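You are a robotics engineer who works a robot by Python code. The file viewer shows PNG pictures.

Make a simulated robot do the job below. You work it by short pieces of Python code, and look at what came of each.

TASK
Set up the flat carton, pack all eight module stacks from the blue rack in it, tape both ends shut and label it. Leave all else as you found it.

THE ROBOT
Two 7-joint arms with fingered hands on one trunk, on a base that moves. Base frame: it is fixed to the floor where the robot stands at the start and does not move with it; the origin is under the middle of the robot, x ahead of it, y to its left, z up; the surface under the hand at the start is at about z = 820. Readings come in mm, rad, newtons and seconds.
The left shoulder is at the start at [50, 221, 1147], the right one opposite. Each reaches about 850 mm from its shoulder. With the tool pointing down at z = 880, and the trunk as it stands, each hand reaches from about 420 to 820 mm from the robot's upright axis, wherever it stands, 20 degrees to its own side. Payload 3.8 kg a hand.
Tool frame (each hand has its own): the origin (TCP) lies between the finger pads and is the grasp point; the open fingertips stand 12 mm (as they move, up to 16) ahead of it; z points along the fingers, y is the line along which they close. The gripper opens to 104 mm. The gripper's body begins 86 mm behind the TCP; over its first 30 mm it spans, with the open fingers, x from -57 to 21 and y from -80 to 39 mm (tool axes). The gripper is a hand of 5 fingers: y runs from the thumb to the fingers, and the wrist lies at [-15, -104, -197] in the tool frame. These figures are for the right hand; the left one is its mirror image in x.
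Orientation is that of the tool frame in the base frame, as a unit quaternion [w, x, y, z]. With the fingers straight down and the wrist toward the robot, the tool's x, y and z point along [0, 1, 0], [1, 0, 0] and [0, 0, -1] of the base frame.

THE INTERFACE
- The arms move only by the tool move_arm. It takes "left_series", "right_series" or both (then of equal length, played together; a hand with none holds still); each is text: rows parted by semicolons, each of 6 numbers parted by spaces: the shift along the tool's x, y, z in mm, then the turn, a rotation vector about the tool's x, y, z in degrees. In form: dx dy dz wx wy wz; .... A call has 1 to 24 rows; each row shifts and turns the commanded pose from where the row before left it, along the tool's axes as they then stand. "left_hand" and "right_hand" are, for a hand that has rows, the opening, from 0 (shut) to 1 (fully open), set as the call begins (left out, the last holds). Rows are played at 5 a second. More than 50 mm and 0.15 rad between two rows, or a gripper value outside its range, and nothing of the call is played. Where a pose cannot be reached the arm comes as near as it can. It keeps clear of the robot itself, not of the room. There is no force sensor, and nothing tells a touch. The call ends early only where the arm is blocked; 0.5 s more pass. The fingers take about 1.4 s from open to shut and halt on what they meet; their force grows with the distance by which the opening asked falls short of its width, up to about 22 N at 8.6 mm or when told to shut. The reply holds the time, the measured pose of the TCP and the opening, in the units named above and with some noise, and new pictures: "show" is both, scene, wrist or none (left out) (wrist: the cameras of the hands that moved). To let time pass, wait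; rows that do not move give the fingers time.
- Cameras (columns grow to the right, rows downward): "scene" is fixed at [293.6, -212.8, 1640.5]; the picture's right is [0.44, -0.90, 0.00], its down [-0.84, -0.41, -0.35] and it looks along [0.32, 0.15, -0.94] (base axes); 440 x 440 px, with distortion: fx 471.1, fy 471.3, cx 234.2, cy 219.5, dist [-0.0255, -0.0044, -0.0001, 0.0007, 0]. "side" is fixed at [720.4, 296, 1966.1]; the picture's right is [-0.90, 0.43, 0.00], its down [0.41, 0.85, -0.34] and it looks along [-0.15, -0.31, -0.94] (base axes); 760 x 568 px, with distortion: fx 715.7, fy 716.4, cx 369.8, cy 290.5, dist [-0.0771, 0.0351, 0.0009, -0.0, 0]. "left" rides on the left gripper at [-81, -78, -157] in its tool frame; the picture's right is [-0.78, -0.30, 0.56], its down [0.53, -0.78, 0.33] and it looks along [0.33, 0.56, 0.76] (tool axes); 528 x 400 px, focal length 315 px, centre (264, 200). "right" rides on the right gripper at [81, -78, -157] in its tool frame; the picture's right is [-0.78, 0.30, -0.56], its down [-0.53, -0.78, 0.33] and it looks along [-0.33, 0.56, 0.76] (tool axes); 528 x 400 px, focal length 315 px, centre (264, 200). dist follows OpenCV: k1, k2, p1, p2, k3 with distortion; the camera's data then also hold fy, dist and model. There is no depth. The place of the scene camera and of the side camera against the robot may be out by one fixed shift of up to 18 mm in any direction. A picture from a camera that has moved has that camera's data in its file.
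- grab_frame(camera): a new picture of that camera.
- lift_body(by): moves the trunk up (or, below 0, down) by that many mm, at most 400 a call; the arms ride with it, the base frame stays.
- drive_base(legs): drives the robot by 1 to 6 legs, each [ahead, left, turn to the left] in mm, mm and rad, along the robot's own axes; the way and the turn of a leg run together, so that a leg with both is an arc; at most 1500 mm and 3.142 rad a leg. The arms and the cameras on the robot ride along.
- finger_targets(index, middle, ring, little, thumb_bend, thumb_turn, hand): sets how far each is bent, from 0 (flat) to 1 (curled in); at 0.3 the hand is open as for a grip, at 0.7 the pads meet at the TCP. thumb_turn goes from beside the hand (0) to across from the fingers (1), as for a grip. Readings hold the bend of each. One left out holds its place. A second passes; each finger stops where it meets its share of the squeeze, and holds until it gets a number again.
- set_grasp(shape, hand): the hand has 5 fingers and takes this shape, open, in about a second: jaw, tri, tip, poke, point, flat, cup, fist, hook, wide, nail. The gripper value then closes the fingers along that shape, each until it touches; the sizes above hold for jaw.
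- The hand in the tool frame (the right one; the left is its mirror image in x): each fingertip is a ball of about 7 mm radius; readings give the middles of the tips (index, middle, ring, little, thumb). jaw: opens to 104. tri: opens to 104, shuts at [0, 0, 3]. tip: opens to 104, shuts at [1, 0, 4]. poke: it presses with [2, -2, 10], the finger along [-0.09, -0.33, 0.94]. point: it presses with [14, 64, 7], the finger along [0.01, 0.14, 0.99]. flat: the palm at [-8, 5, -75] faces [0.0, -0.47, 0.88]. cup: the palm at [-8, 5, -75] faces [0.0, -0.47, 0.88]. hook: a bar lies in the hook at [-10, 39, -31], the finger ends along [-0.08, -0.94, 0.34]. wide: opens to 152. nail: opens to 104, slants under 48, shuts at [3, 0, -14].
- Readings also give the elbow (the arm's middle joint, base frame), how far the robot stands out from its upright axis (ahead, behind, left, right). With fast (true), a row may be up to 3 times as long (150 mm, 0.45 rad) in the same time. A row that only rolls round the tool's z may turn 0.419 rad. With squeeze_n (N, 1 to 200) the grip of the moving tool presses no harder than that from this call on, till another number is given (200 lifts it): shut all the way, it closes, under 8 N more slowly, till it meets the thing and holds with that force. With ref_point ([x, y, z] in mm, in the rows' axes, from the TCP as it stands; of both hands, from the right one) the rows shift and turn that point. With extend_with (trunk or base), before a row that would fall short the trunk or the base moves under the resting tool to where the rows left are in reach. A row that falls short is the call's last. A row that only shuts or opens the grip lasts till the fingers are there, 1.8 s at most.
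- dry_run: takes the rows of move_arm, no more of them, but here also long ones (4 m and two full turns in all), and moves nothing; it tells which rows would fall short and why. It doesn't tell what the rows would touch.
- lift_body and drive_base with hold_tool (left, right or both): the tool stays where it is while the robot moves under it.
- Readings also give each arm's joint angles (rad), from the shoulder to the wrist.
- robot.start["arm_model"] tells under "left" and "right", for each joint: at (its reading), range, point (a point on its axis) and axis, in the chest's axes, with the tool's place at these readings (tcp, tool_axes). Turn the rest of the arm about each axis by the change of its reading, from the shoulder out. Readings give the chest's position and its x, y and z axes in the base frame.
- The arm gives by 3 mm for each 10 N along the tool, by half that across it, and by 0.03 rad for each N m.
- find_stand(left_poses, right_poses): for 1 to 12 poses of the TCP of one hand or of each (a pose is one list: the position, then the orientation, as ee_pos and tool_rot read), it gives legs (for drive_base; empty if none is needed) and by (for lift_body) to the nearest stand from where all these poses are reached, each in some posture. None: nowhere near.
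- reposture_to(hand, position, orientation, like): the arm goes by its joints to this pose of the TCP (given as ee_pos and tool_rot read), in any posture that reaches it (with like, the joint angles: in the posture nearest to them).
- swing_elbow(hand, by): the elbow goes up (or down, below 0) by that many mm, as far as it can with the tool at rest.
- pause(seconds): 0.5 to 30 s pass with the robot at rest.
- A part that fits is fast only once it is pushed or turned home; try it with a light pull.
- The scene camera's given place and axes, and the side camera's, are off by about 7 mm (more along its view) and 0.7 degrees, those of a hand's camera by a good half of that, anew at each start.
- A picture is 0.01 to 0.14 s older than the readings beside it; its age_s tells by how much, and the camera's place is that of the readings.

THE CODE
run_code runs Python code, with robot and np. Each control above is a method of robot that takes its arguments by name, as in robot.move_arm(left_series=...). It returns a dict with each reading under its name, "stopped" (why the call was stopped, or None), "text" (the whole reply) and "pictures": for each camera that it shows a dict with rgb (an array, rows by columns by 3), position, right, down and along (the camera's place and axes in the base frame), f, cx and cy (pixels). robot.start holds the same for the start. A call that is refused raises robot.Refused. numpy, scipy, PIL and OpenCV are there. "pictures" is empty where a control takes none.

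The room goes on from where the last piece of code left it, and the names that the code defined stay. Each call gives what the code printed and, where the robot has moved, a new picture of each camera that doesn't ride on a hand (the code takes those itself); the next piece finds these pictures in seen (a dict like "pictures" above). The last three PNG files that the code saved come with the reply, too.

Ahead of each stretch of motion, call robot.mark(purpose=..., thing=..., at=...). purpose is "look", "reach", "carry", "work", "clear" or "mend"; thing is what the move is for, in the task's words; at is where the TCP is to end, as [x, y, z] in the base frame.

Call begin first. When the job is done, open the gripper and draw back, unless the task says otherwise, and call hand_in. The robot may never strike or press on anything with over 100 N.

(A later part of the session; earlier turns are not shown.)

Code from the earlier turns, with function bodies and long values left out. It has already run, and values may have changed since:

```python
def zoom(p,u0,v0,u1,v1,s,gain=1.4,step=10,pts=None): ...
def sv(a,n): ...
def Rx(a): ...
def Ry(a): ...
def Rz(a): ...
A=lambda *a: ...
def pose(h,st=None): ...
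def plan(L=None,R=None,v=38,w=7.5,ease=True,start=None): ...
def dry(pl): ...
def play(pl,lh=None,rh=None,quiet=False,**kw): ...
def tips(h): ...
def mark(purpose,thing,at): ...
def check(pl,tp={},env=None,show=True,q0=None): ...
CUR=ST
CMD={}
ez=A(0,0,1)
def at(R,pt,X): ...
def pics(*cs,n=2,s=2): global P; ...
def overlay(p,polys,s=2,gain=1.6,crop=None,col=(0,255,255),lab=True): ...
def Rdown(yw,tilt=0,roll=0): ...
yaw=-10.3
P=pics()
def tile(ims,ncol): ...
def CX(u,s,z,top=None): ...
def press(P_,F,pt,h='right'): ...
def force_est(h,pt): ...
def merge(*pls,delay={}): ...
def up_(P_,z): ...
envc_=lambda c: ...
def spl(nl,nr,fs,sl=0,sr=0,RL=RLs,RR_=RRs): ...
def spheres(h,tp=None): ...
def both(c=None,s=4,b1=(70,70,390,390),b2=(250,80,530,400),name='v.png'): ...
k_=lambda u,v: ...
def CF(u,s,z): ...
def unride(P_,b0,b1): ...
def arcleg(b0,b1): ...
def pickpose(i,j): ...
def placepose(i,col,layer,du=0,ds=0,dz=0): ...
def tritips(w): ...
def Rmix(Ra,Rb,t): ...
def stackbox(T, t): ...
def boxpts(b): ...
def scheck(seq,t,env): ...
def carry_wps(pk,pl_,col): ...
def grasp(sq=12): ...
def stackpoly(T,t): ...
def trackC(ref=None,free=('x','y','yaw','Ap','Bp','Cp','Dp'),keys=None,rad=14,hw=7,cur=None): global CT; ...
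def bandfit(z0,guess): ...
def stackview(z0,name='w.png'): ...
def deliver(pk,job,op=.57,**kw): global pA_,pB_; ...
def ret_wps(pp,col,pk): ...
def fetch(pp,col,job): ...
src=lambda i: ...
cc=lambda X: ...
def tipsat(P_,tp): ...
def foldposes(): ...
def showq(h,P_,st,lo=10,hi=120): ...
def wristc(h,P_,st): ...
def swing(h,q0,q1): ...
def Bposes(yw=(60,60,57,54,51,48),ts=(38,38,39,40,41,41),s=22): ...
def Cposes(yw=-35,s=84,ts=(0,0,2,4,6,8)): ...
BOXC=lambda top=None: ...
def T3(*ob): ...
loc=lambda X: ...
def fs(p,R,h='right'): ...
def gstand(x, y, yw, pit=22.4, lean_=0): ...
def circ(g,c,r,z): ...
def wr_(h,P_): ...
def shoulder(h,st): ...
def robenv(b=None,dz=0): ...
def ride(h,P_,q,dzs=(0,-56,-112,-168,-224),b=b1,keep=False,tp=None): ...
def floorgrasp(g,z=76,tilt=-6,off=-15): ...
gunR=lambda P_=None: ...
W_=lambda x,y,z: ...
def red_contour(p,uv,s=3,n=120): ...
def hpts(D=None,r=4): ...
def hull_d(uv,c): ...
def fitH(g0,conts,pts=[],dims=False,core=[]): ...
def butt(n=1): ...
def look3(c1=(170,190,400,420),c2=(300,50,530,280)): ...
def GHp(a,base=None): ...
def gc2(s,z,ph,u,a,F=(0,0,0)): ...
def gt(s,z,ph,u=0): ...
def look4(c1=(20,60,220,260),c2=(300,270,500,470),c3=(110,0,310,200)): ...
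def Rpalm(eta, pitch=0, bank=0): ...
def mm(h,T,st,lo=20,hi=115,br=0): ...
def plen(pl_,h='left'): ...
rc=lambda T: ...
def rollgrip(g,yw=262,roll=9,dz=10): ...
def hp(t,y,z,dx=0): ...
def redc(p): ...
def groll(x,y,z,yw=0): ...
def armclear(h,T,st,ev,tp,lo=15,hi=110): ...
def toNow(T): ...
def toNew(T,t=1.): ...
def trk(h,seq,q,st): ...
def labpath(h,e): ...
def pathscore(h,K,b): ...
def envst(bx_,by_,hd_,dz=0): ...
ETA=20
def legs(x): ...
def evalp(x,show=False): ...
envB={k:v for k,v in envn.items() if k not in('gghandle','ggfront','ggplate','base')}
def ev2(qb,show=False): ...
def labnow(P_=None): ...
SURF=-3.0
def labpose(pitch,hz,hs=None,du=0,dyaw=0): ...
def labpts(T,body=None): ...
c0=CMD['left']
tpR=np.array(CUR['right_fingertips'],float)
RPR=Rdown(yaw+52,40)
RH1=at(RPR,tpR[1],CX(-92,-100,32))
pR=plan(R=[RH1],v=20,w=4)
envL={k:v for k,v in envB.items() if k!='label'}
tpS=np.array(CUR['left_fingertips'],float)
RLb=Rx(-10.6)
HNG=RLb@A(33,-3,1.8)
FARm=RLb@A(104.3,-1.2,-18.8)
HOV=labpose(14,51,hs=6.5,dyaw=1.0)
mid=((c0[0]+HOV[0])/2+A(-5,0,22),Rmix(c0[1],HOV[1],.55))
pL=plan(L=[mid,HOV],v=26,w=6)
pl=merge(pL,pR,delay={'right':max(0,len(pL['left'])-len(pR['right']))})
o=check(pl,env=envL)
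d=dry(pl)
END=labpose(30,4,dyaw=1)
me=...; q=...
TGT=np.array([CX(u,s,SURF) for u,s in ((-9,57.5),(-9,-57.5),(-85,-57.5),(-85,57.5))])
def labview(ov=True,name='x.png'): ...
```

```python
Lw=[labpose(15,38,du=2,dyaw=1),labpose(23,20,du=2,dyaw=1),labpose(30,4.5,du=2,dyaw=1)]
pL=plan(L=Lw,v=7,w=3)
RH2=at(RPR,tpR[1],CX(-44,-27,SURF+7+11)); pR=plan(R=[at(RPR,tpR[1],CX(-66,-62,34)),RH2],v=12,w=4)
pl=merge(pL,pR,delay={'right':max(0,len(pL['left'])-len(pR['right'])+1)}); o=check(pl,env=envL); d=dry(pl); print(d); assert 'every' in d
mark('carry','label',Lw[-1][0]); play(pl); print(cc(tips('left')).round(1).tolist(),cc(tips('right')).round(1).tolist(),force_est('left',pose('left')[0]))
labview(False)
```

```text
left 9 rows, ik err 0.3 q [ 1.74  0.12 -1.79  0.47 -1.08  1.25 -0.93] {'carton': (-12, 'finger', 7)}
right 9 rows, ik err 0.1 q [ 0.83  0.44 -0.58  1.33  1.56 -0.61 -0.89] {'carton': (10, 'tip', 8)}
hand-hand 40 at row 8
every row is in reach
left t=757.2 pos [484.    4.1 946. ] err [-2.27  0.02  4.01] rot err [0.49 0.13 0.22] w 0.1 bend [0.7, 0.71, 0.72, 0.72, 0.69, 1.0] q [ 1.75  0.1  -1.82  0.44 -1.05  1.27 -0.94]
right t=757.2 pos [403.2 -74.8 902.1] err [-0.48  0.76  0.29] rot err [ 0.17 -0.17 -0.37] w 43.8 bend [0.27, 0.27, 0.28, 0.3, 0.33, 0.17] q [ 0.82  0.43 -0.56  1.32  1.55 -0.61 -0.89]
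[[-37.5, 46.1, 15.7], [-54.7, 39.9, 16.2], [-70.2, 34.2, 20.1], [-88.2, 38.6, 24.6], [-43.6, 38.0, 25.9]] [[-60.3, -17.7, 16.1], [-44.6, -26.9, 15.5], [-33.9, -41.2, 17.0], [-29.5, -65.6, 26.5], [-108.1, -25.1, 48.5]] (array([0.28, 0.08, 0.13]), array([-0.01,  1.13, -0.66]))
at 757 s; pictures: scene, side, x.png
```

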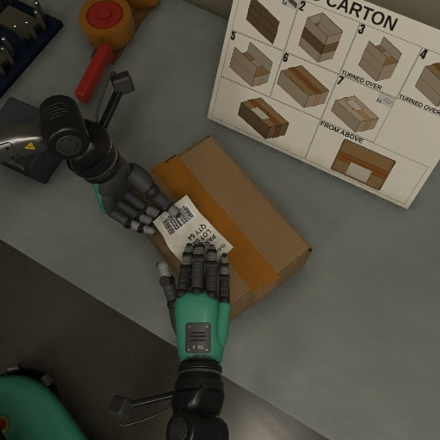

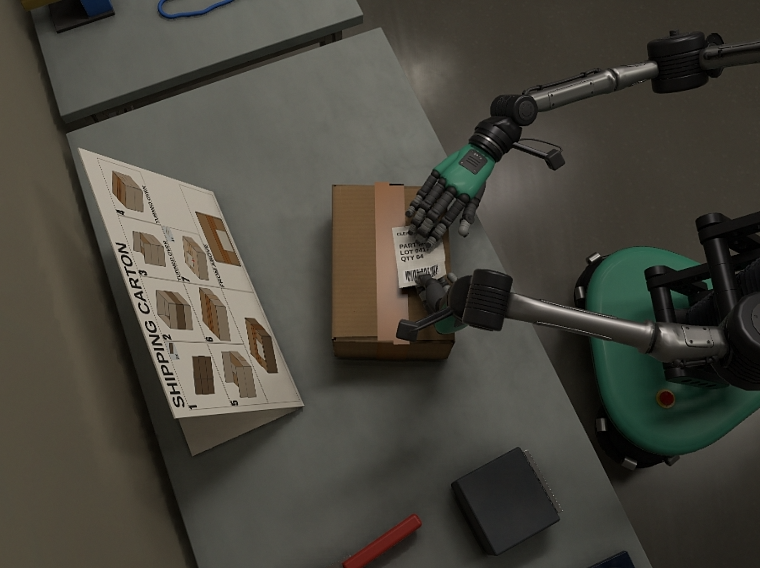

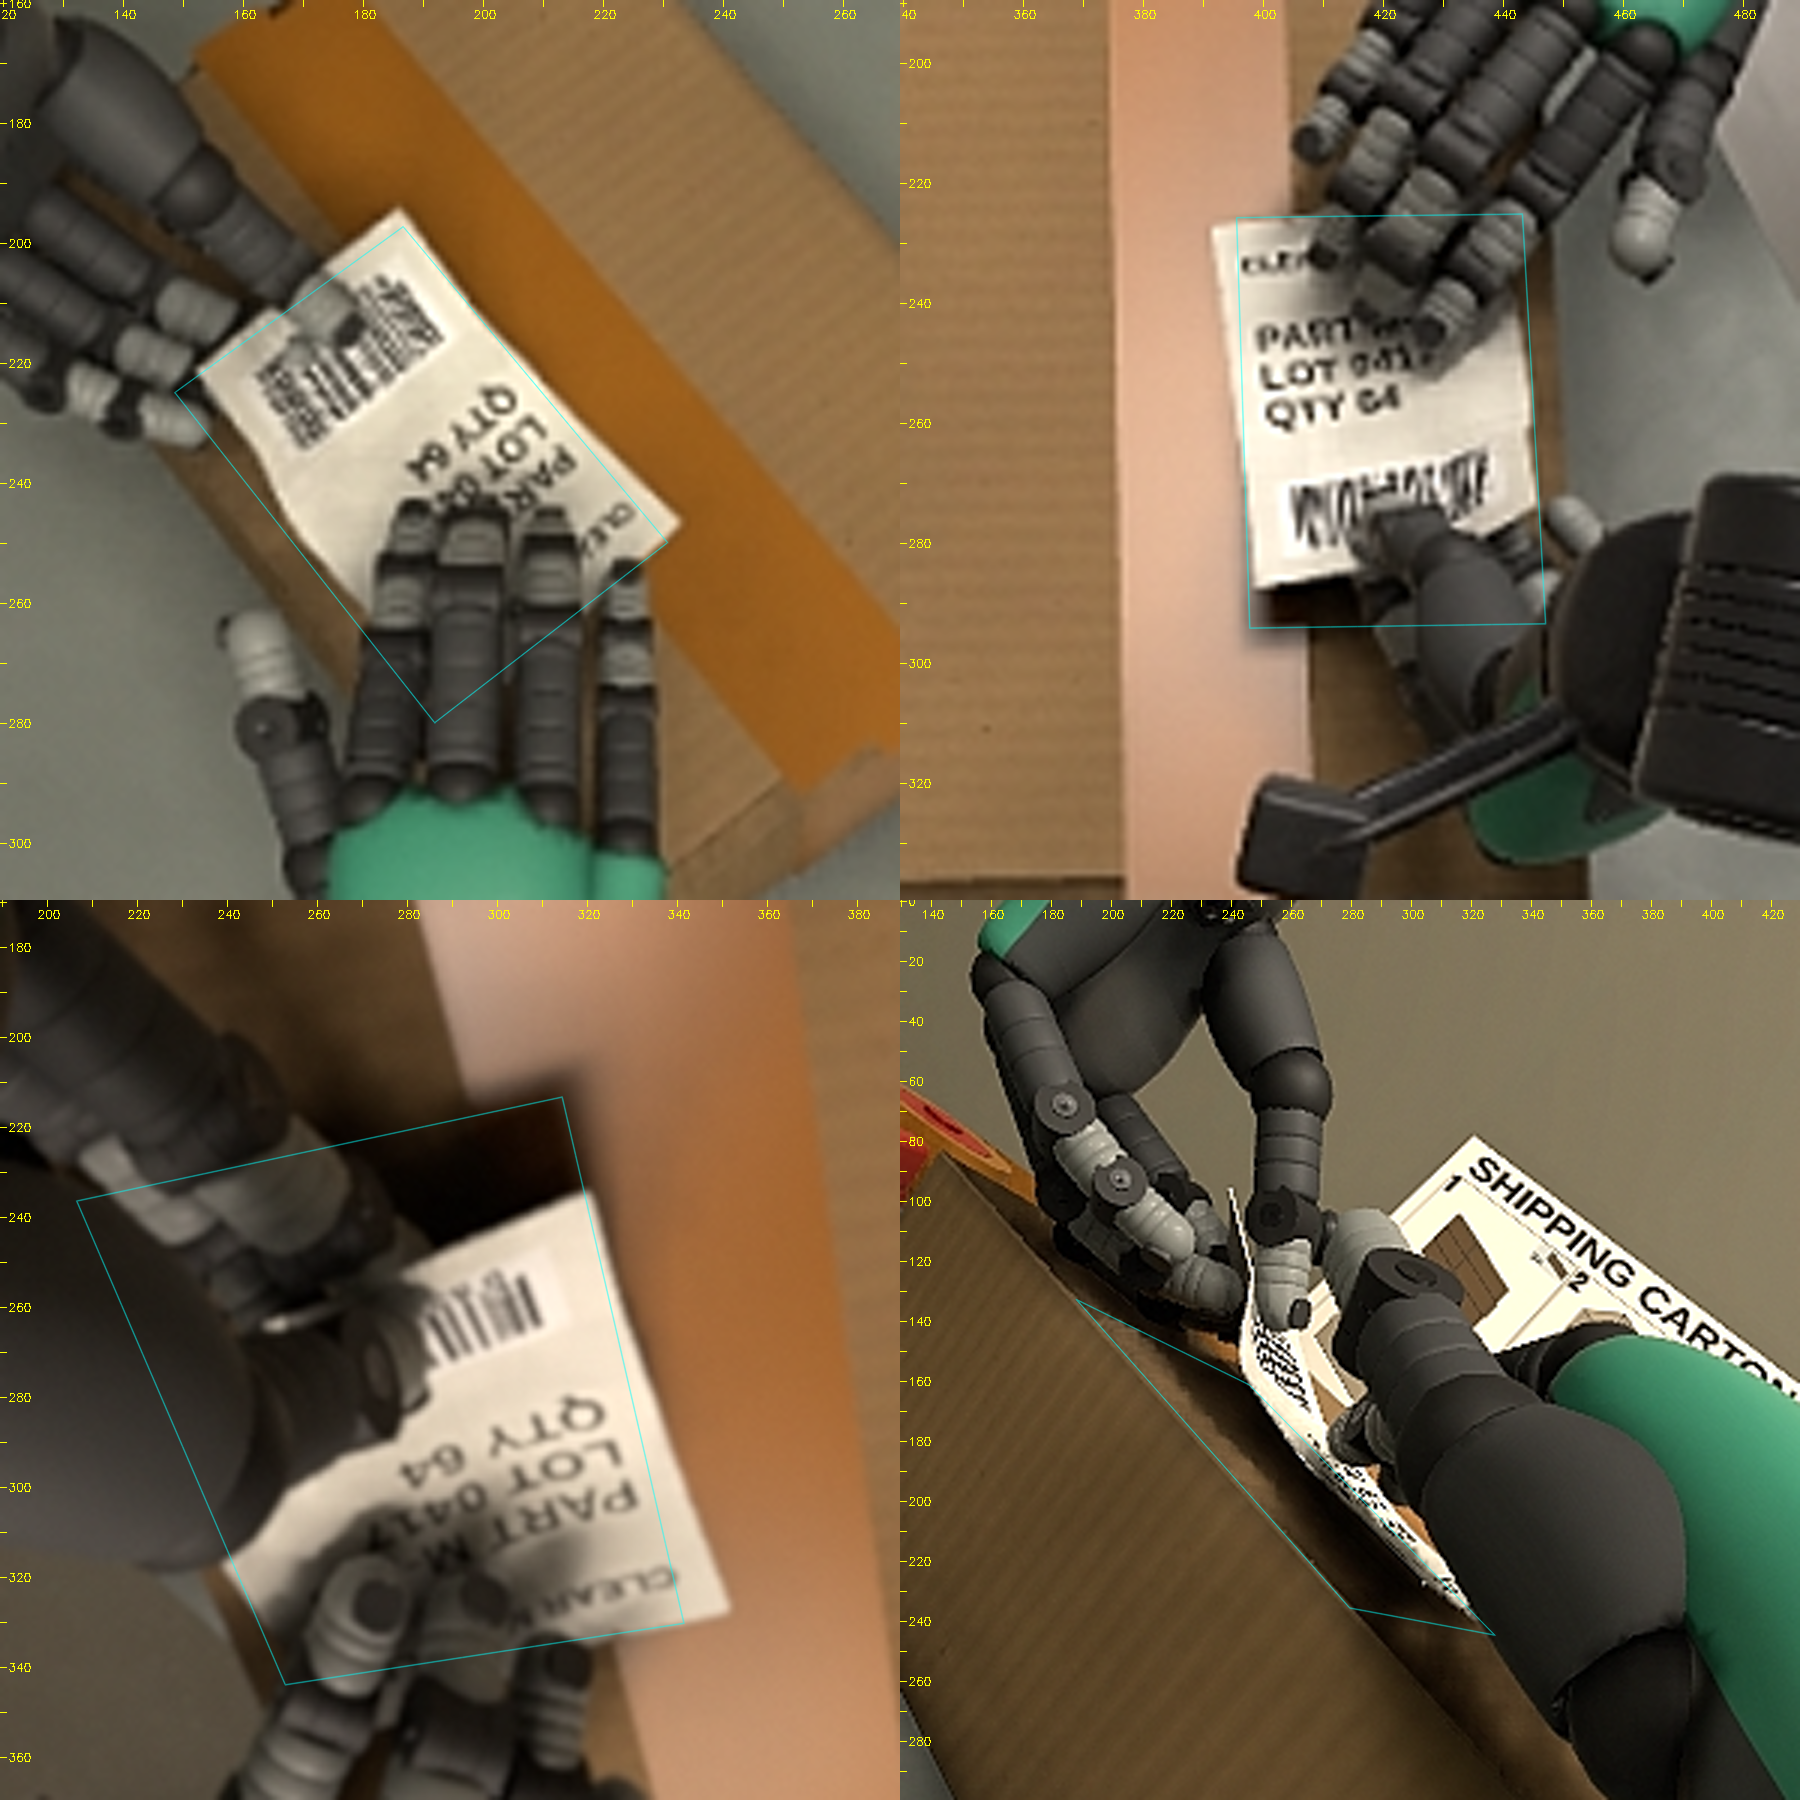

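```python
p,R=CMD['left']; Lsq=(p+ez*1.0,Rz(-2.5)@R)
RP1=press(at(RPR,tpR[1],CX(-44,-28,SURF+7-1.5)),A(0,0,4.),CX(-44,-28,SURF),'right'); print(RP1[0]-CMD['right'][0])
pl=merge(plan(L=[Lsq],w=1.5),plan(R=[RP1],v=6),delay={'right':1})
mark('work','label',RP1[0]); play(pl); print(cc(tips('right')).round(1).tolist(),force_est('right',tips('right')[1]),force_est('left',pose('left')[0]))
labview(False)
```

```text
[ -2.8   -2.17 -19.46]
left t=758.9 pos [483.1   4.2 946.3] err [-3.17  0.12  3.31] rot err [ 0.1  -0.08  0.21] w 0.1 bend [0.7, 0.71, 0.72, 0.72, 0.69, 1.0] q [ 1.74  0.07 -1.8   0.37 -1.04  1.29 -1.01]
right t=758.9 pos [401.9 -77.9 889.9] err [ 1.02 -0.17  7.55] rot err [ 0.42 -1.35 -0.03] w 43.3 bend [0.27, 0.26, 0.28, 0.3, 0.33, 0.17] q [ 0.81  0.42 -0.56  1.29  1.56 -0.62 -0.93]
[[-60.0, -19.7, 3.8], [-43.4, -28.0, 2.5], [-34.0, -42.8, 4.2], [-29.3, -68.0, 14.3], [-108.1, -27.7, 35.9]] (array([ 0.25, -0.79, -0.02]), array([0.56, 0.11, 3.03])) (array([ 0.06, -0.05,  0.12]), array([ 0.47,  0.24, -0.12]))
at 759 s; pictures: scene, side, x.png
```

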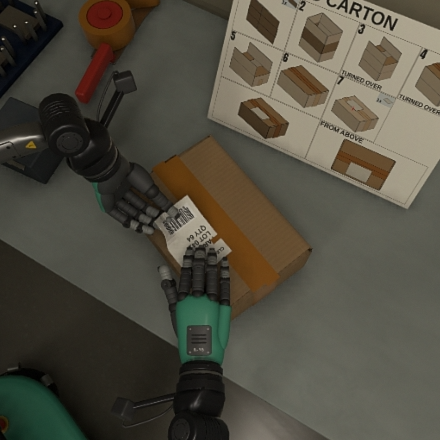

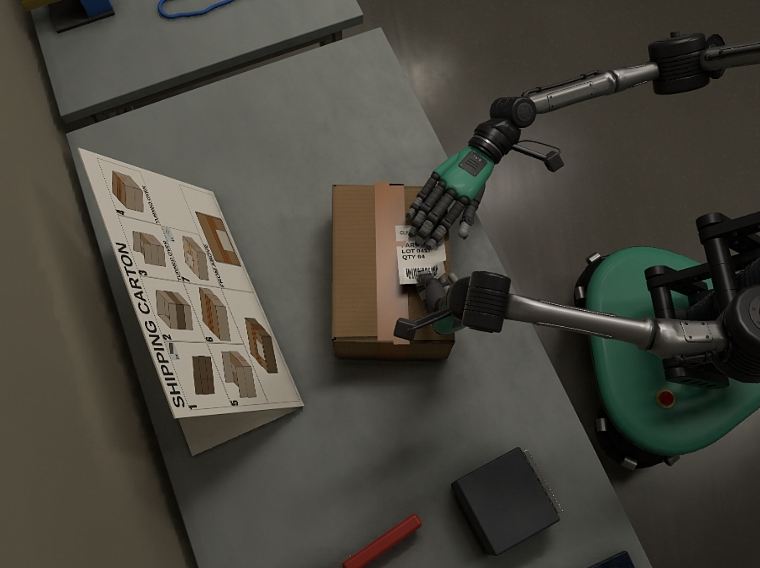

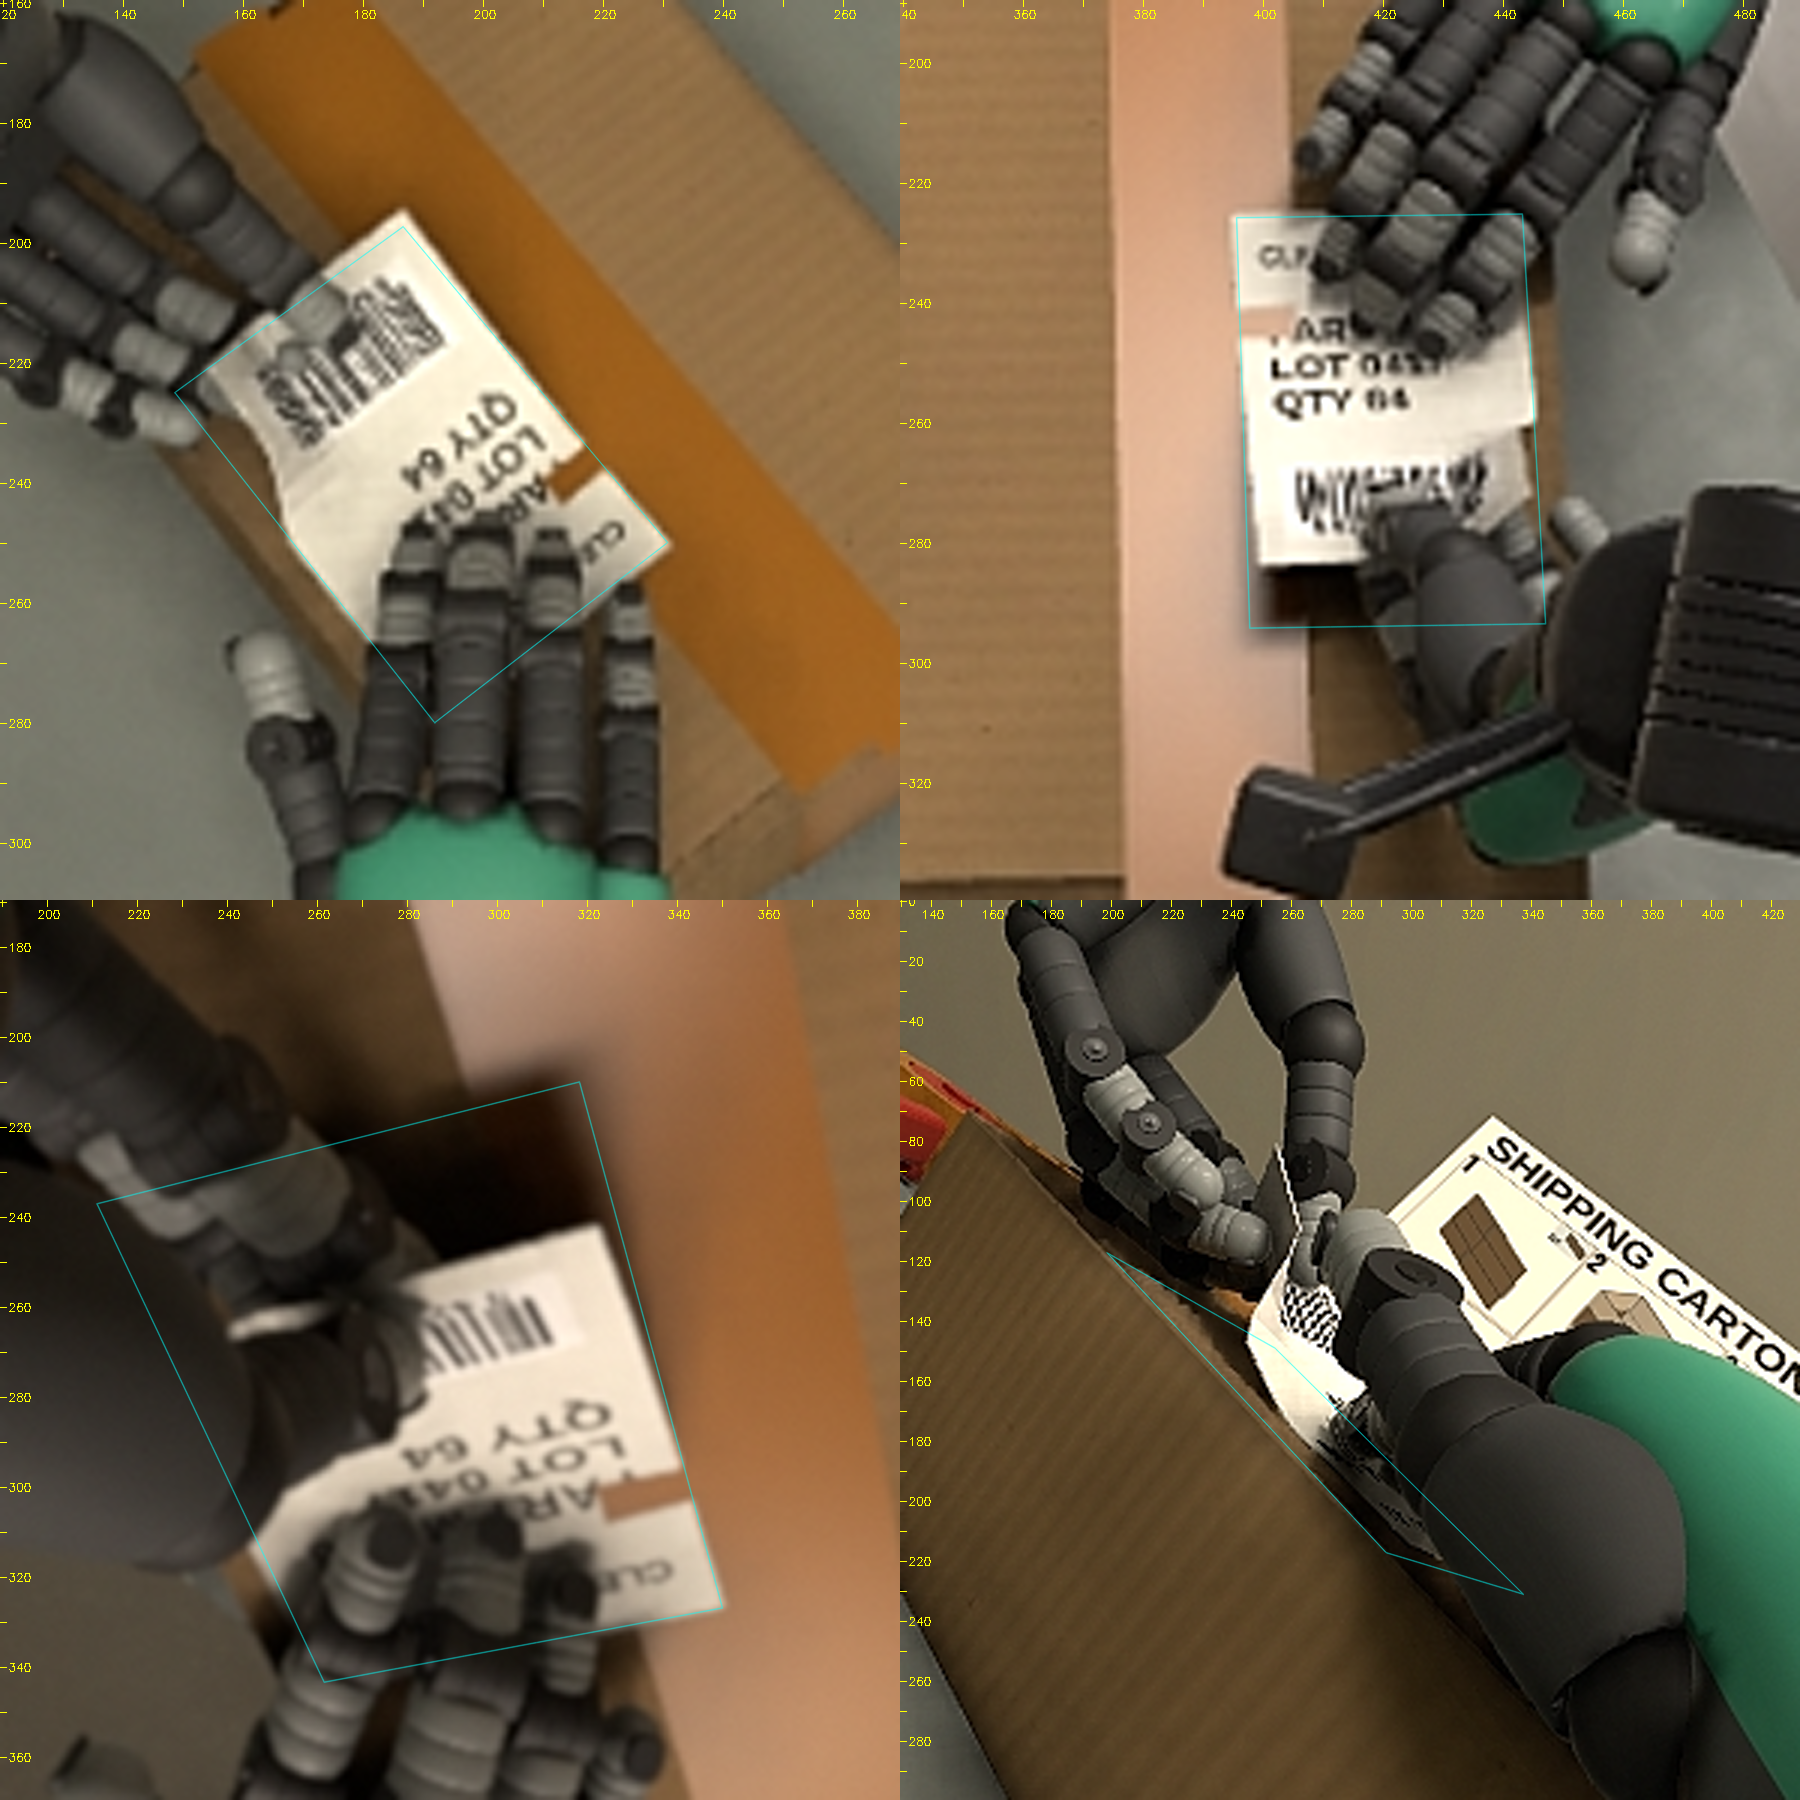

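```python
p,R=CMD['left']; zt=R[:,2]
RP2=press(CMD['right'],A(0,0,3.),tips('right')[1],'right')
L1=(p+ez*3.5,R); L2=(p+ez*4-zt*16,R); L3=(p+ez*8-zt*50+A(-6,0,0),R)
mark('clear','label',L3[0])
play({'left':[L1,L1,L1],'right':[(CMD['right'][0]*.5+RP2[0]*.5,Rmix(CMD['right'][1],RP2[1],.5)),RP2,RP2]},lh=0.08,squeeze_n=200)
print(CUR['left_width'],np.round(CUR['left_fingertips']).tolist()); assert CUR['left_width']>5
L4=(A(455,120,1005),Rz(18)@R)
pl=plan(L=[L2,L3,L4],v=[9,18,28],w=5); o=check(pl,env=envL); d=dry(pl); print(d); assert 'every' in d
play(pl); print(cc(tips('right')).round(1).tolist(),force_est('right',tips('right')[1]))
labview(False)
```

```text
left t=760.0 pos [483.1   1.5 950.9] err [-3.17 -2.58  4.41] rot err [ 0.1  -0.03  0.31] w 8.4 bend [0.67, 0.7, 0.68, 0.68, 0.65, 1.0] q [ 1.74  0.05 -1.8   0.34 -1.04  1.31 -1.02]
right t=760.0 pos [400.  -79.1 888.5] err [ 1.03 -0.37 11.32] rot err [ 0.45 -1.7  -0.16] w 41.9 bend [0.25, 0.25, 0.26, 0.3, 0.33, 0.17] q [ 0.82  0.43 -0.57  1.3   1.54 -0.63 -0.91]
8.4 [[-6.0, 10.0, 4.0], [11.0, 10.0, 1.0], [27.0, 10.0, -1.0], [43.0, 12.0, -12.0], [-0.0, -14.0, 3.0]]
left 9 rows, ik err 0.3 q [ 2.    0.7  -1.88  1.35 -1.22  1.15 -0.36] {'carton': (-6, 'finger', 0)}
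hand-hand 56 at row 0
every row is in reach
left t=763.1 pos [ 456.3  120.5 1005.2] err [1.3 0.5 0.2] rot err [-0.28 -0.03  0.04] w 12.9 bend [0.65, 0.65, 0.65, 0.65, 0.65, 1.0] q [ 2.06  0.69 -1.95  1.36 -1.17  1.12 -0.37]
[[-59.3, -21.7, 3.6], [-44.1, -27.3, 2.8], [-35.0, -41.5, 4.6], [-31.0, -67.1, 13.3], [-109.9, -26.8, 34.5]] (array([ 0.19, -1.19,  0.13]), array([0.6 , 0.57, 4.24]))
at 763 s; pictures: scene, side, x.png
```

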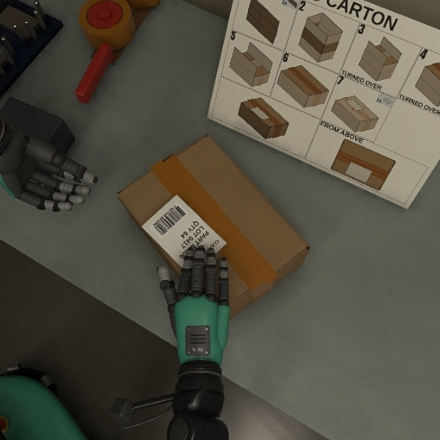

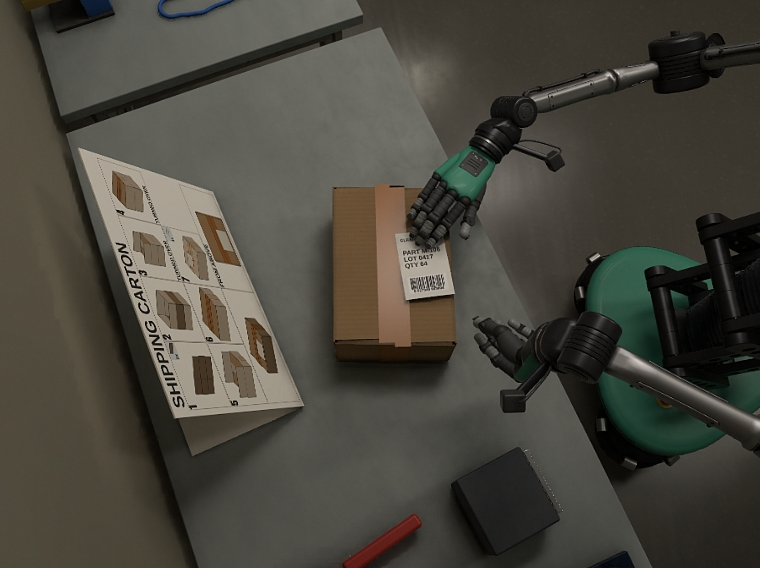

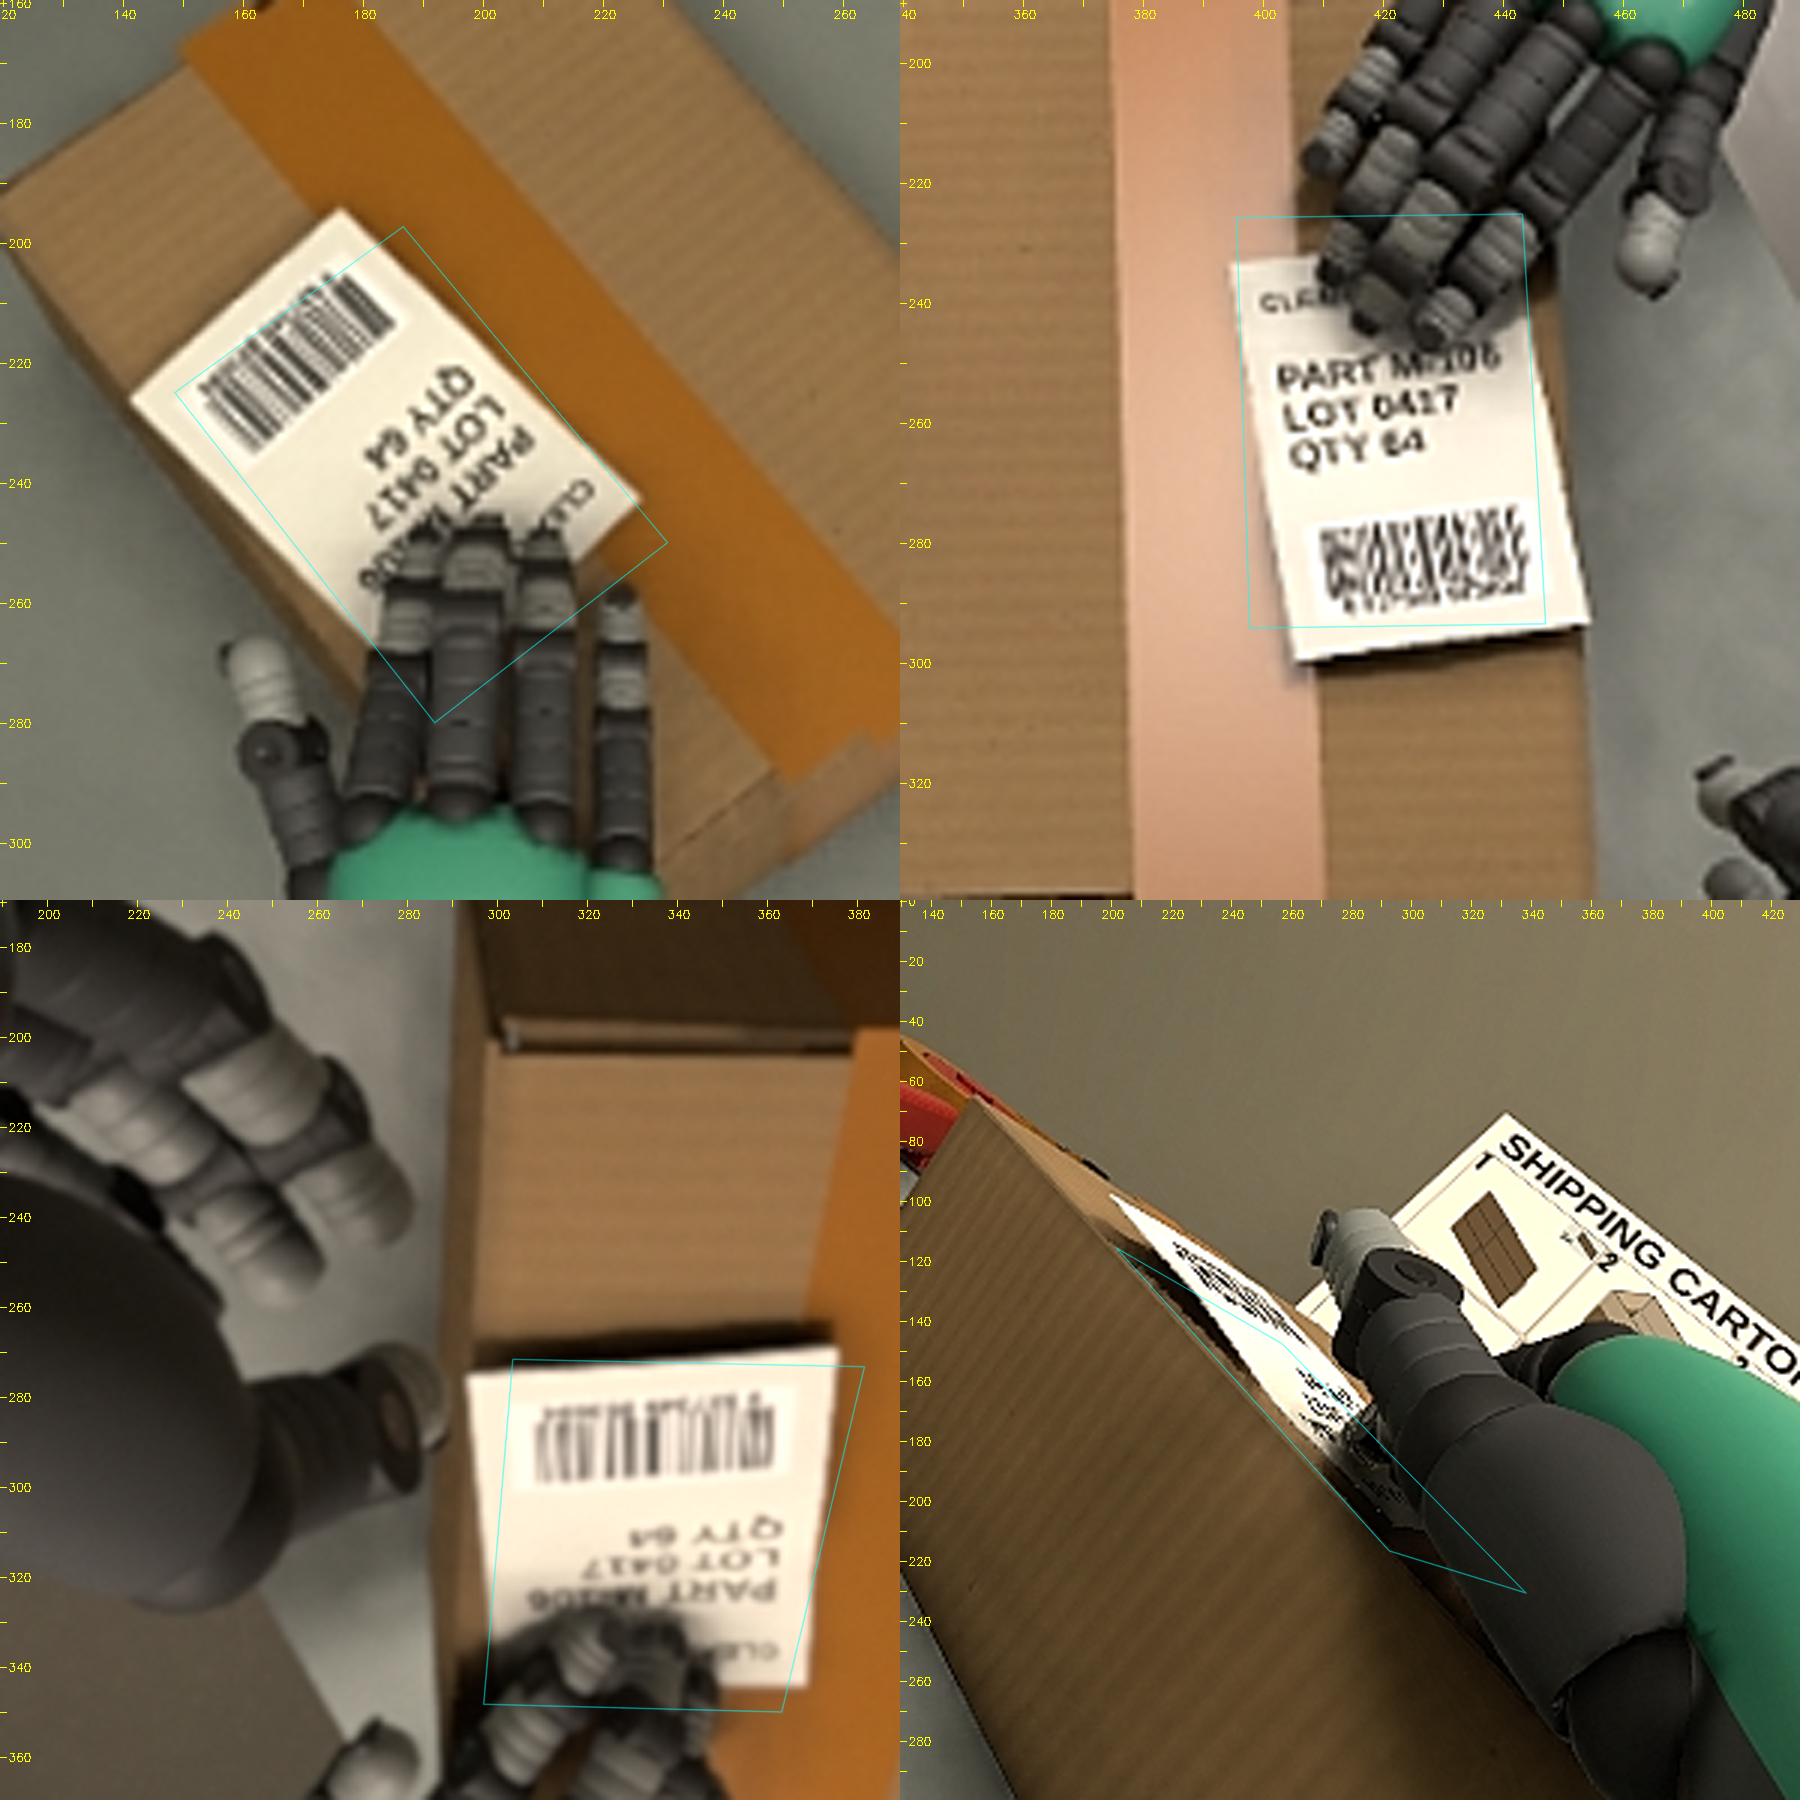

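```python
import inspect
import builtins
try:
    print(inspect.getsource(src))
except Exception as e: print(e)
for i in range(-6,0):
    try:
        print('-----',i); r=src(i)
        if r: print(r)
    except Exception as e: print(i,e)
labview(False)
```

```text
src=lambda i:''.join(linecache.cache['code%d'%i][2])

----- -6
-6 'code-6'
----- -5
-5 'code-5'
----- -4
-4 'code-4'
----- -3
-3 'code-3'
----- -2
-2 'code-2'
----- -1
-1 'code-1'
at 763 s; pictures: x.png
```

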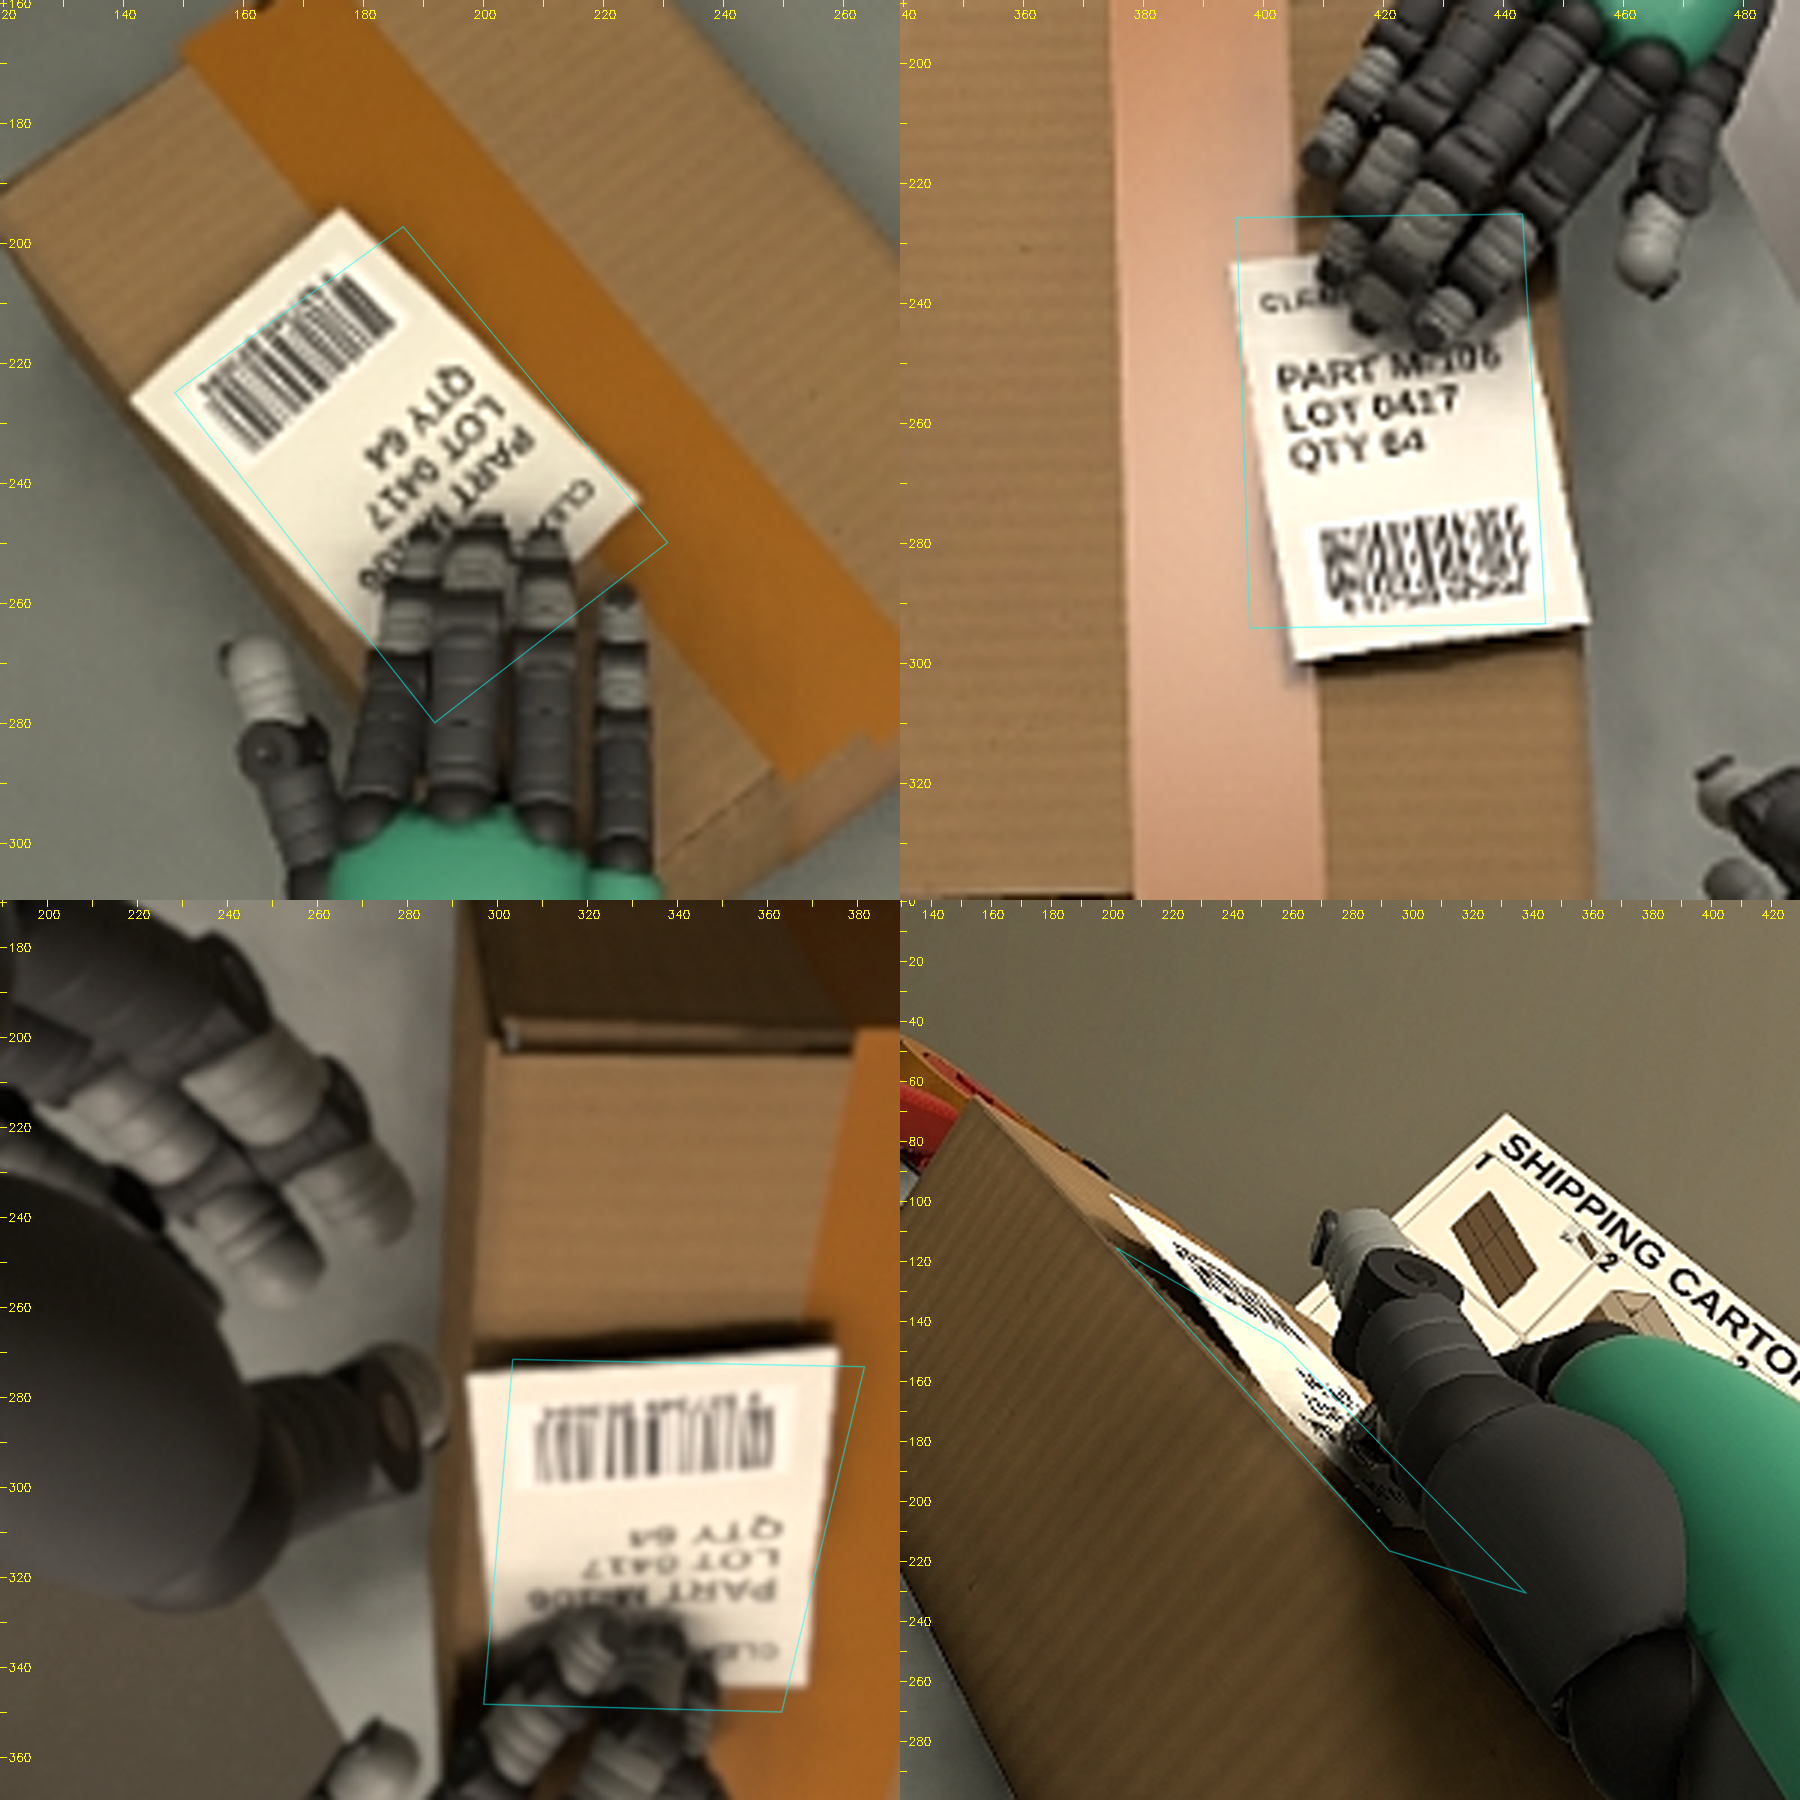

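```python
pics(n=5)
S1,D1=P['scene'],P['side']
sv(zoom(S1,105,120,325,330,8,1.5),'v.png')
sv(zoom(D1,315,165,475,360,9,1.5),'w.png')
```

```text
at 763 s; pictures: v.png, w.png
```

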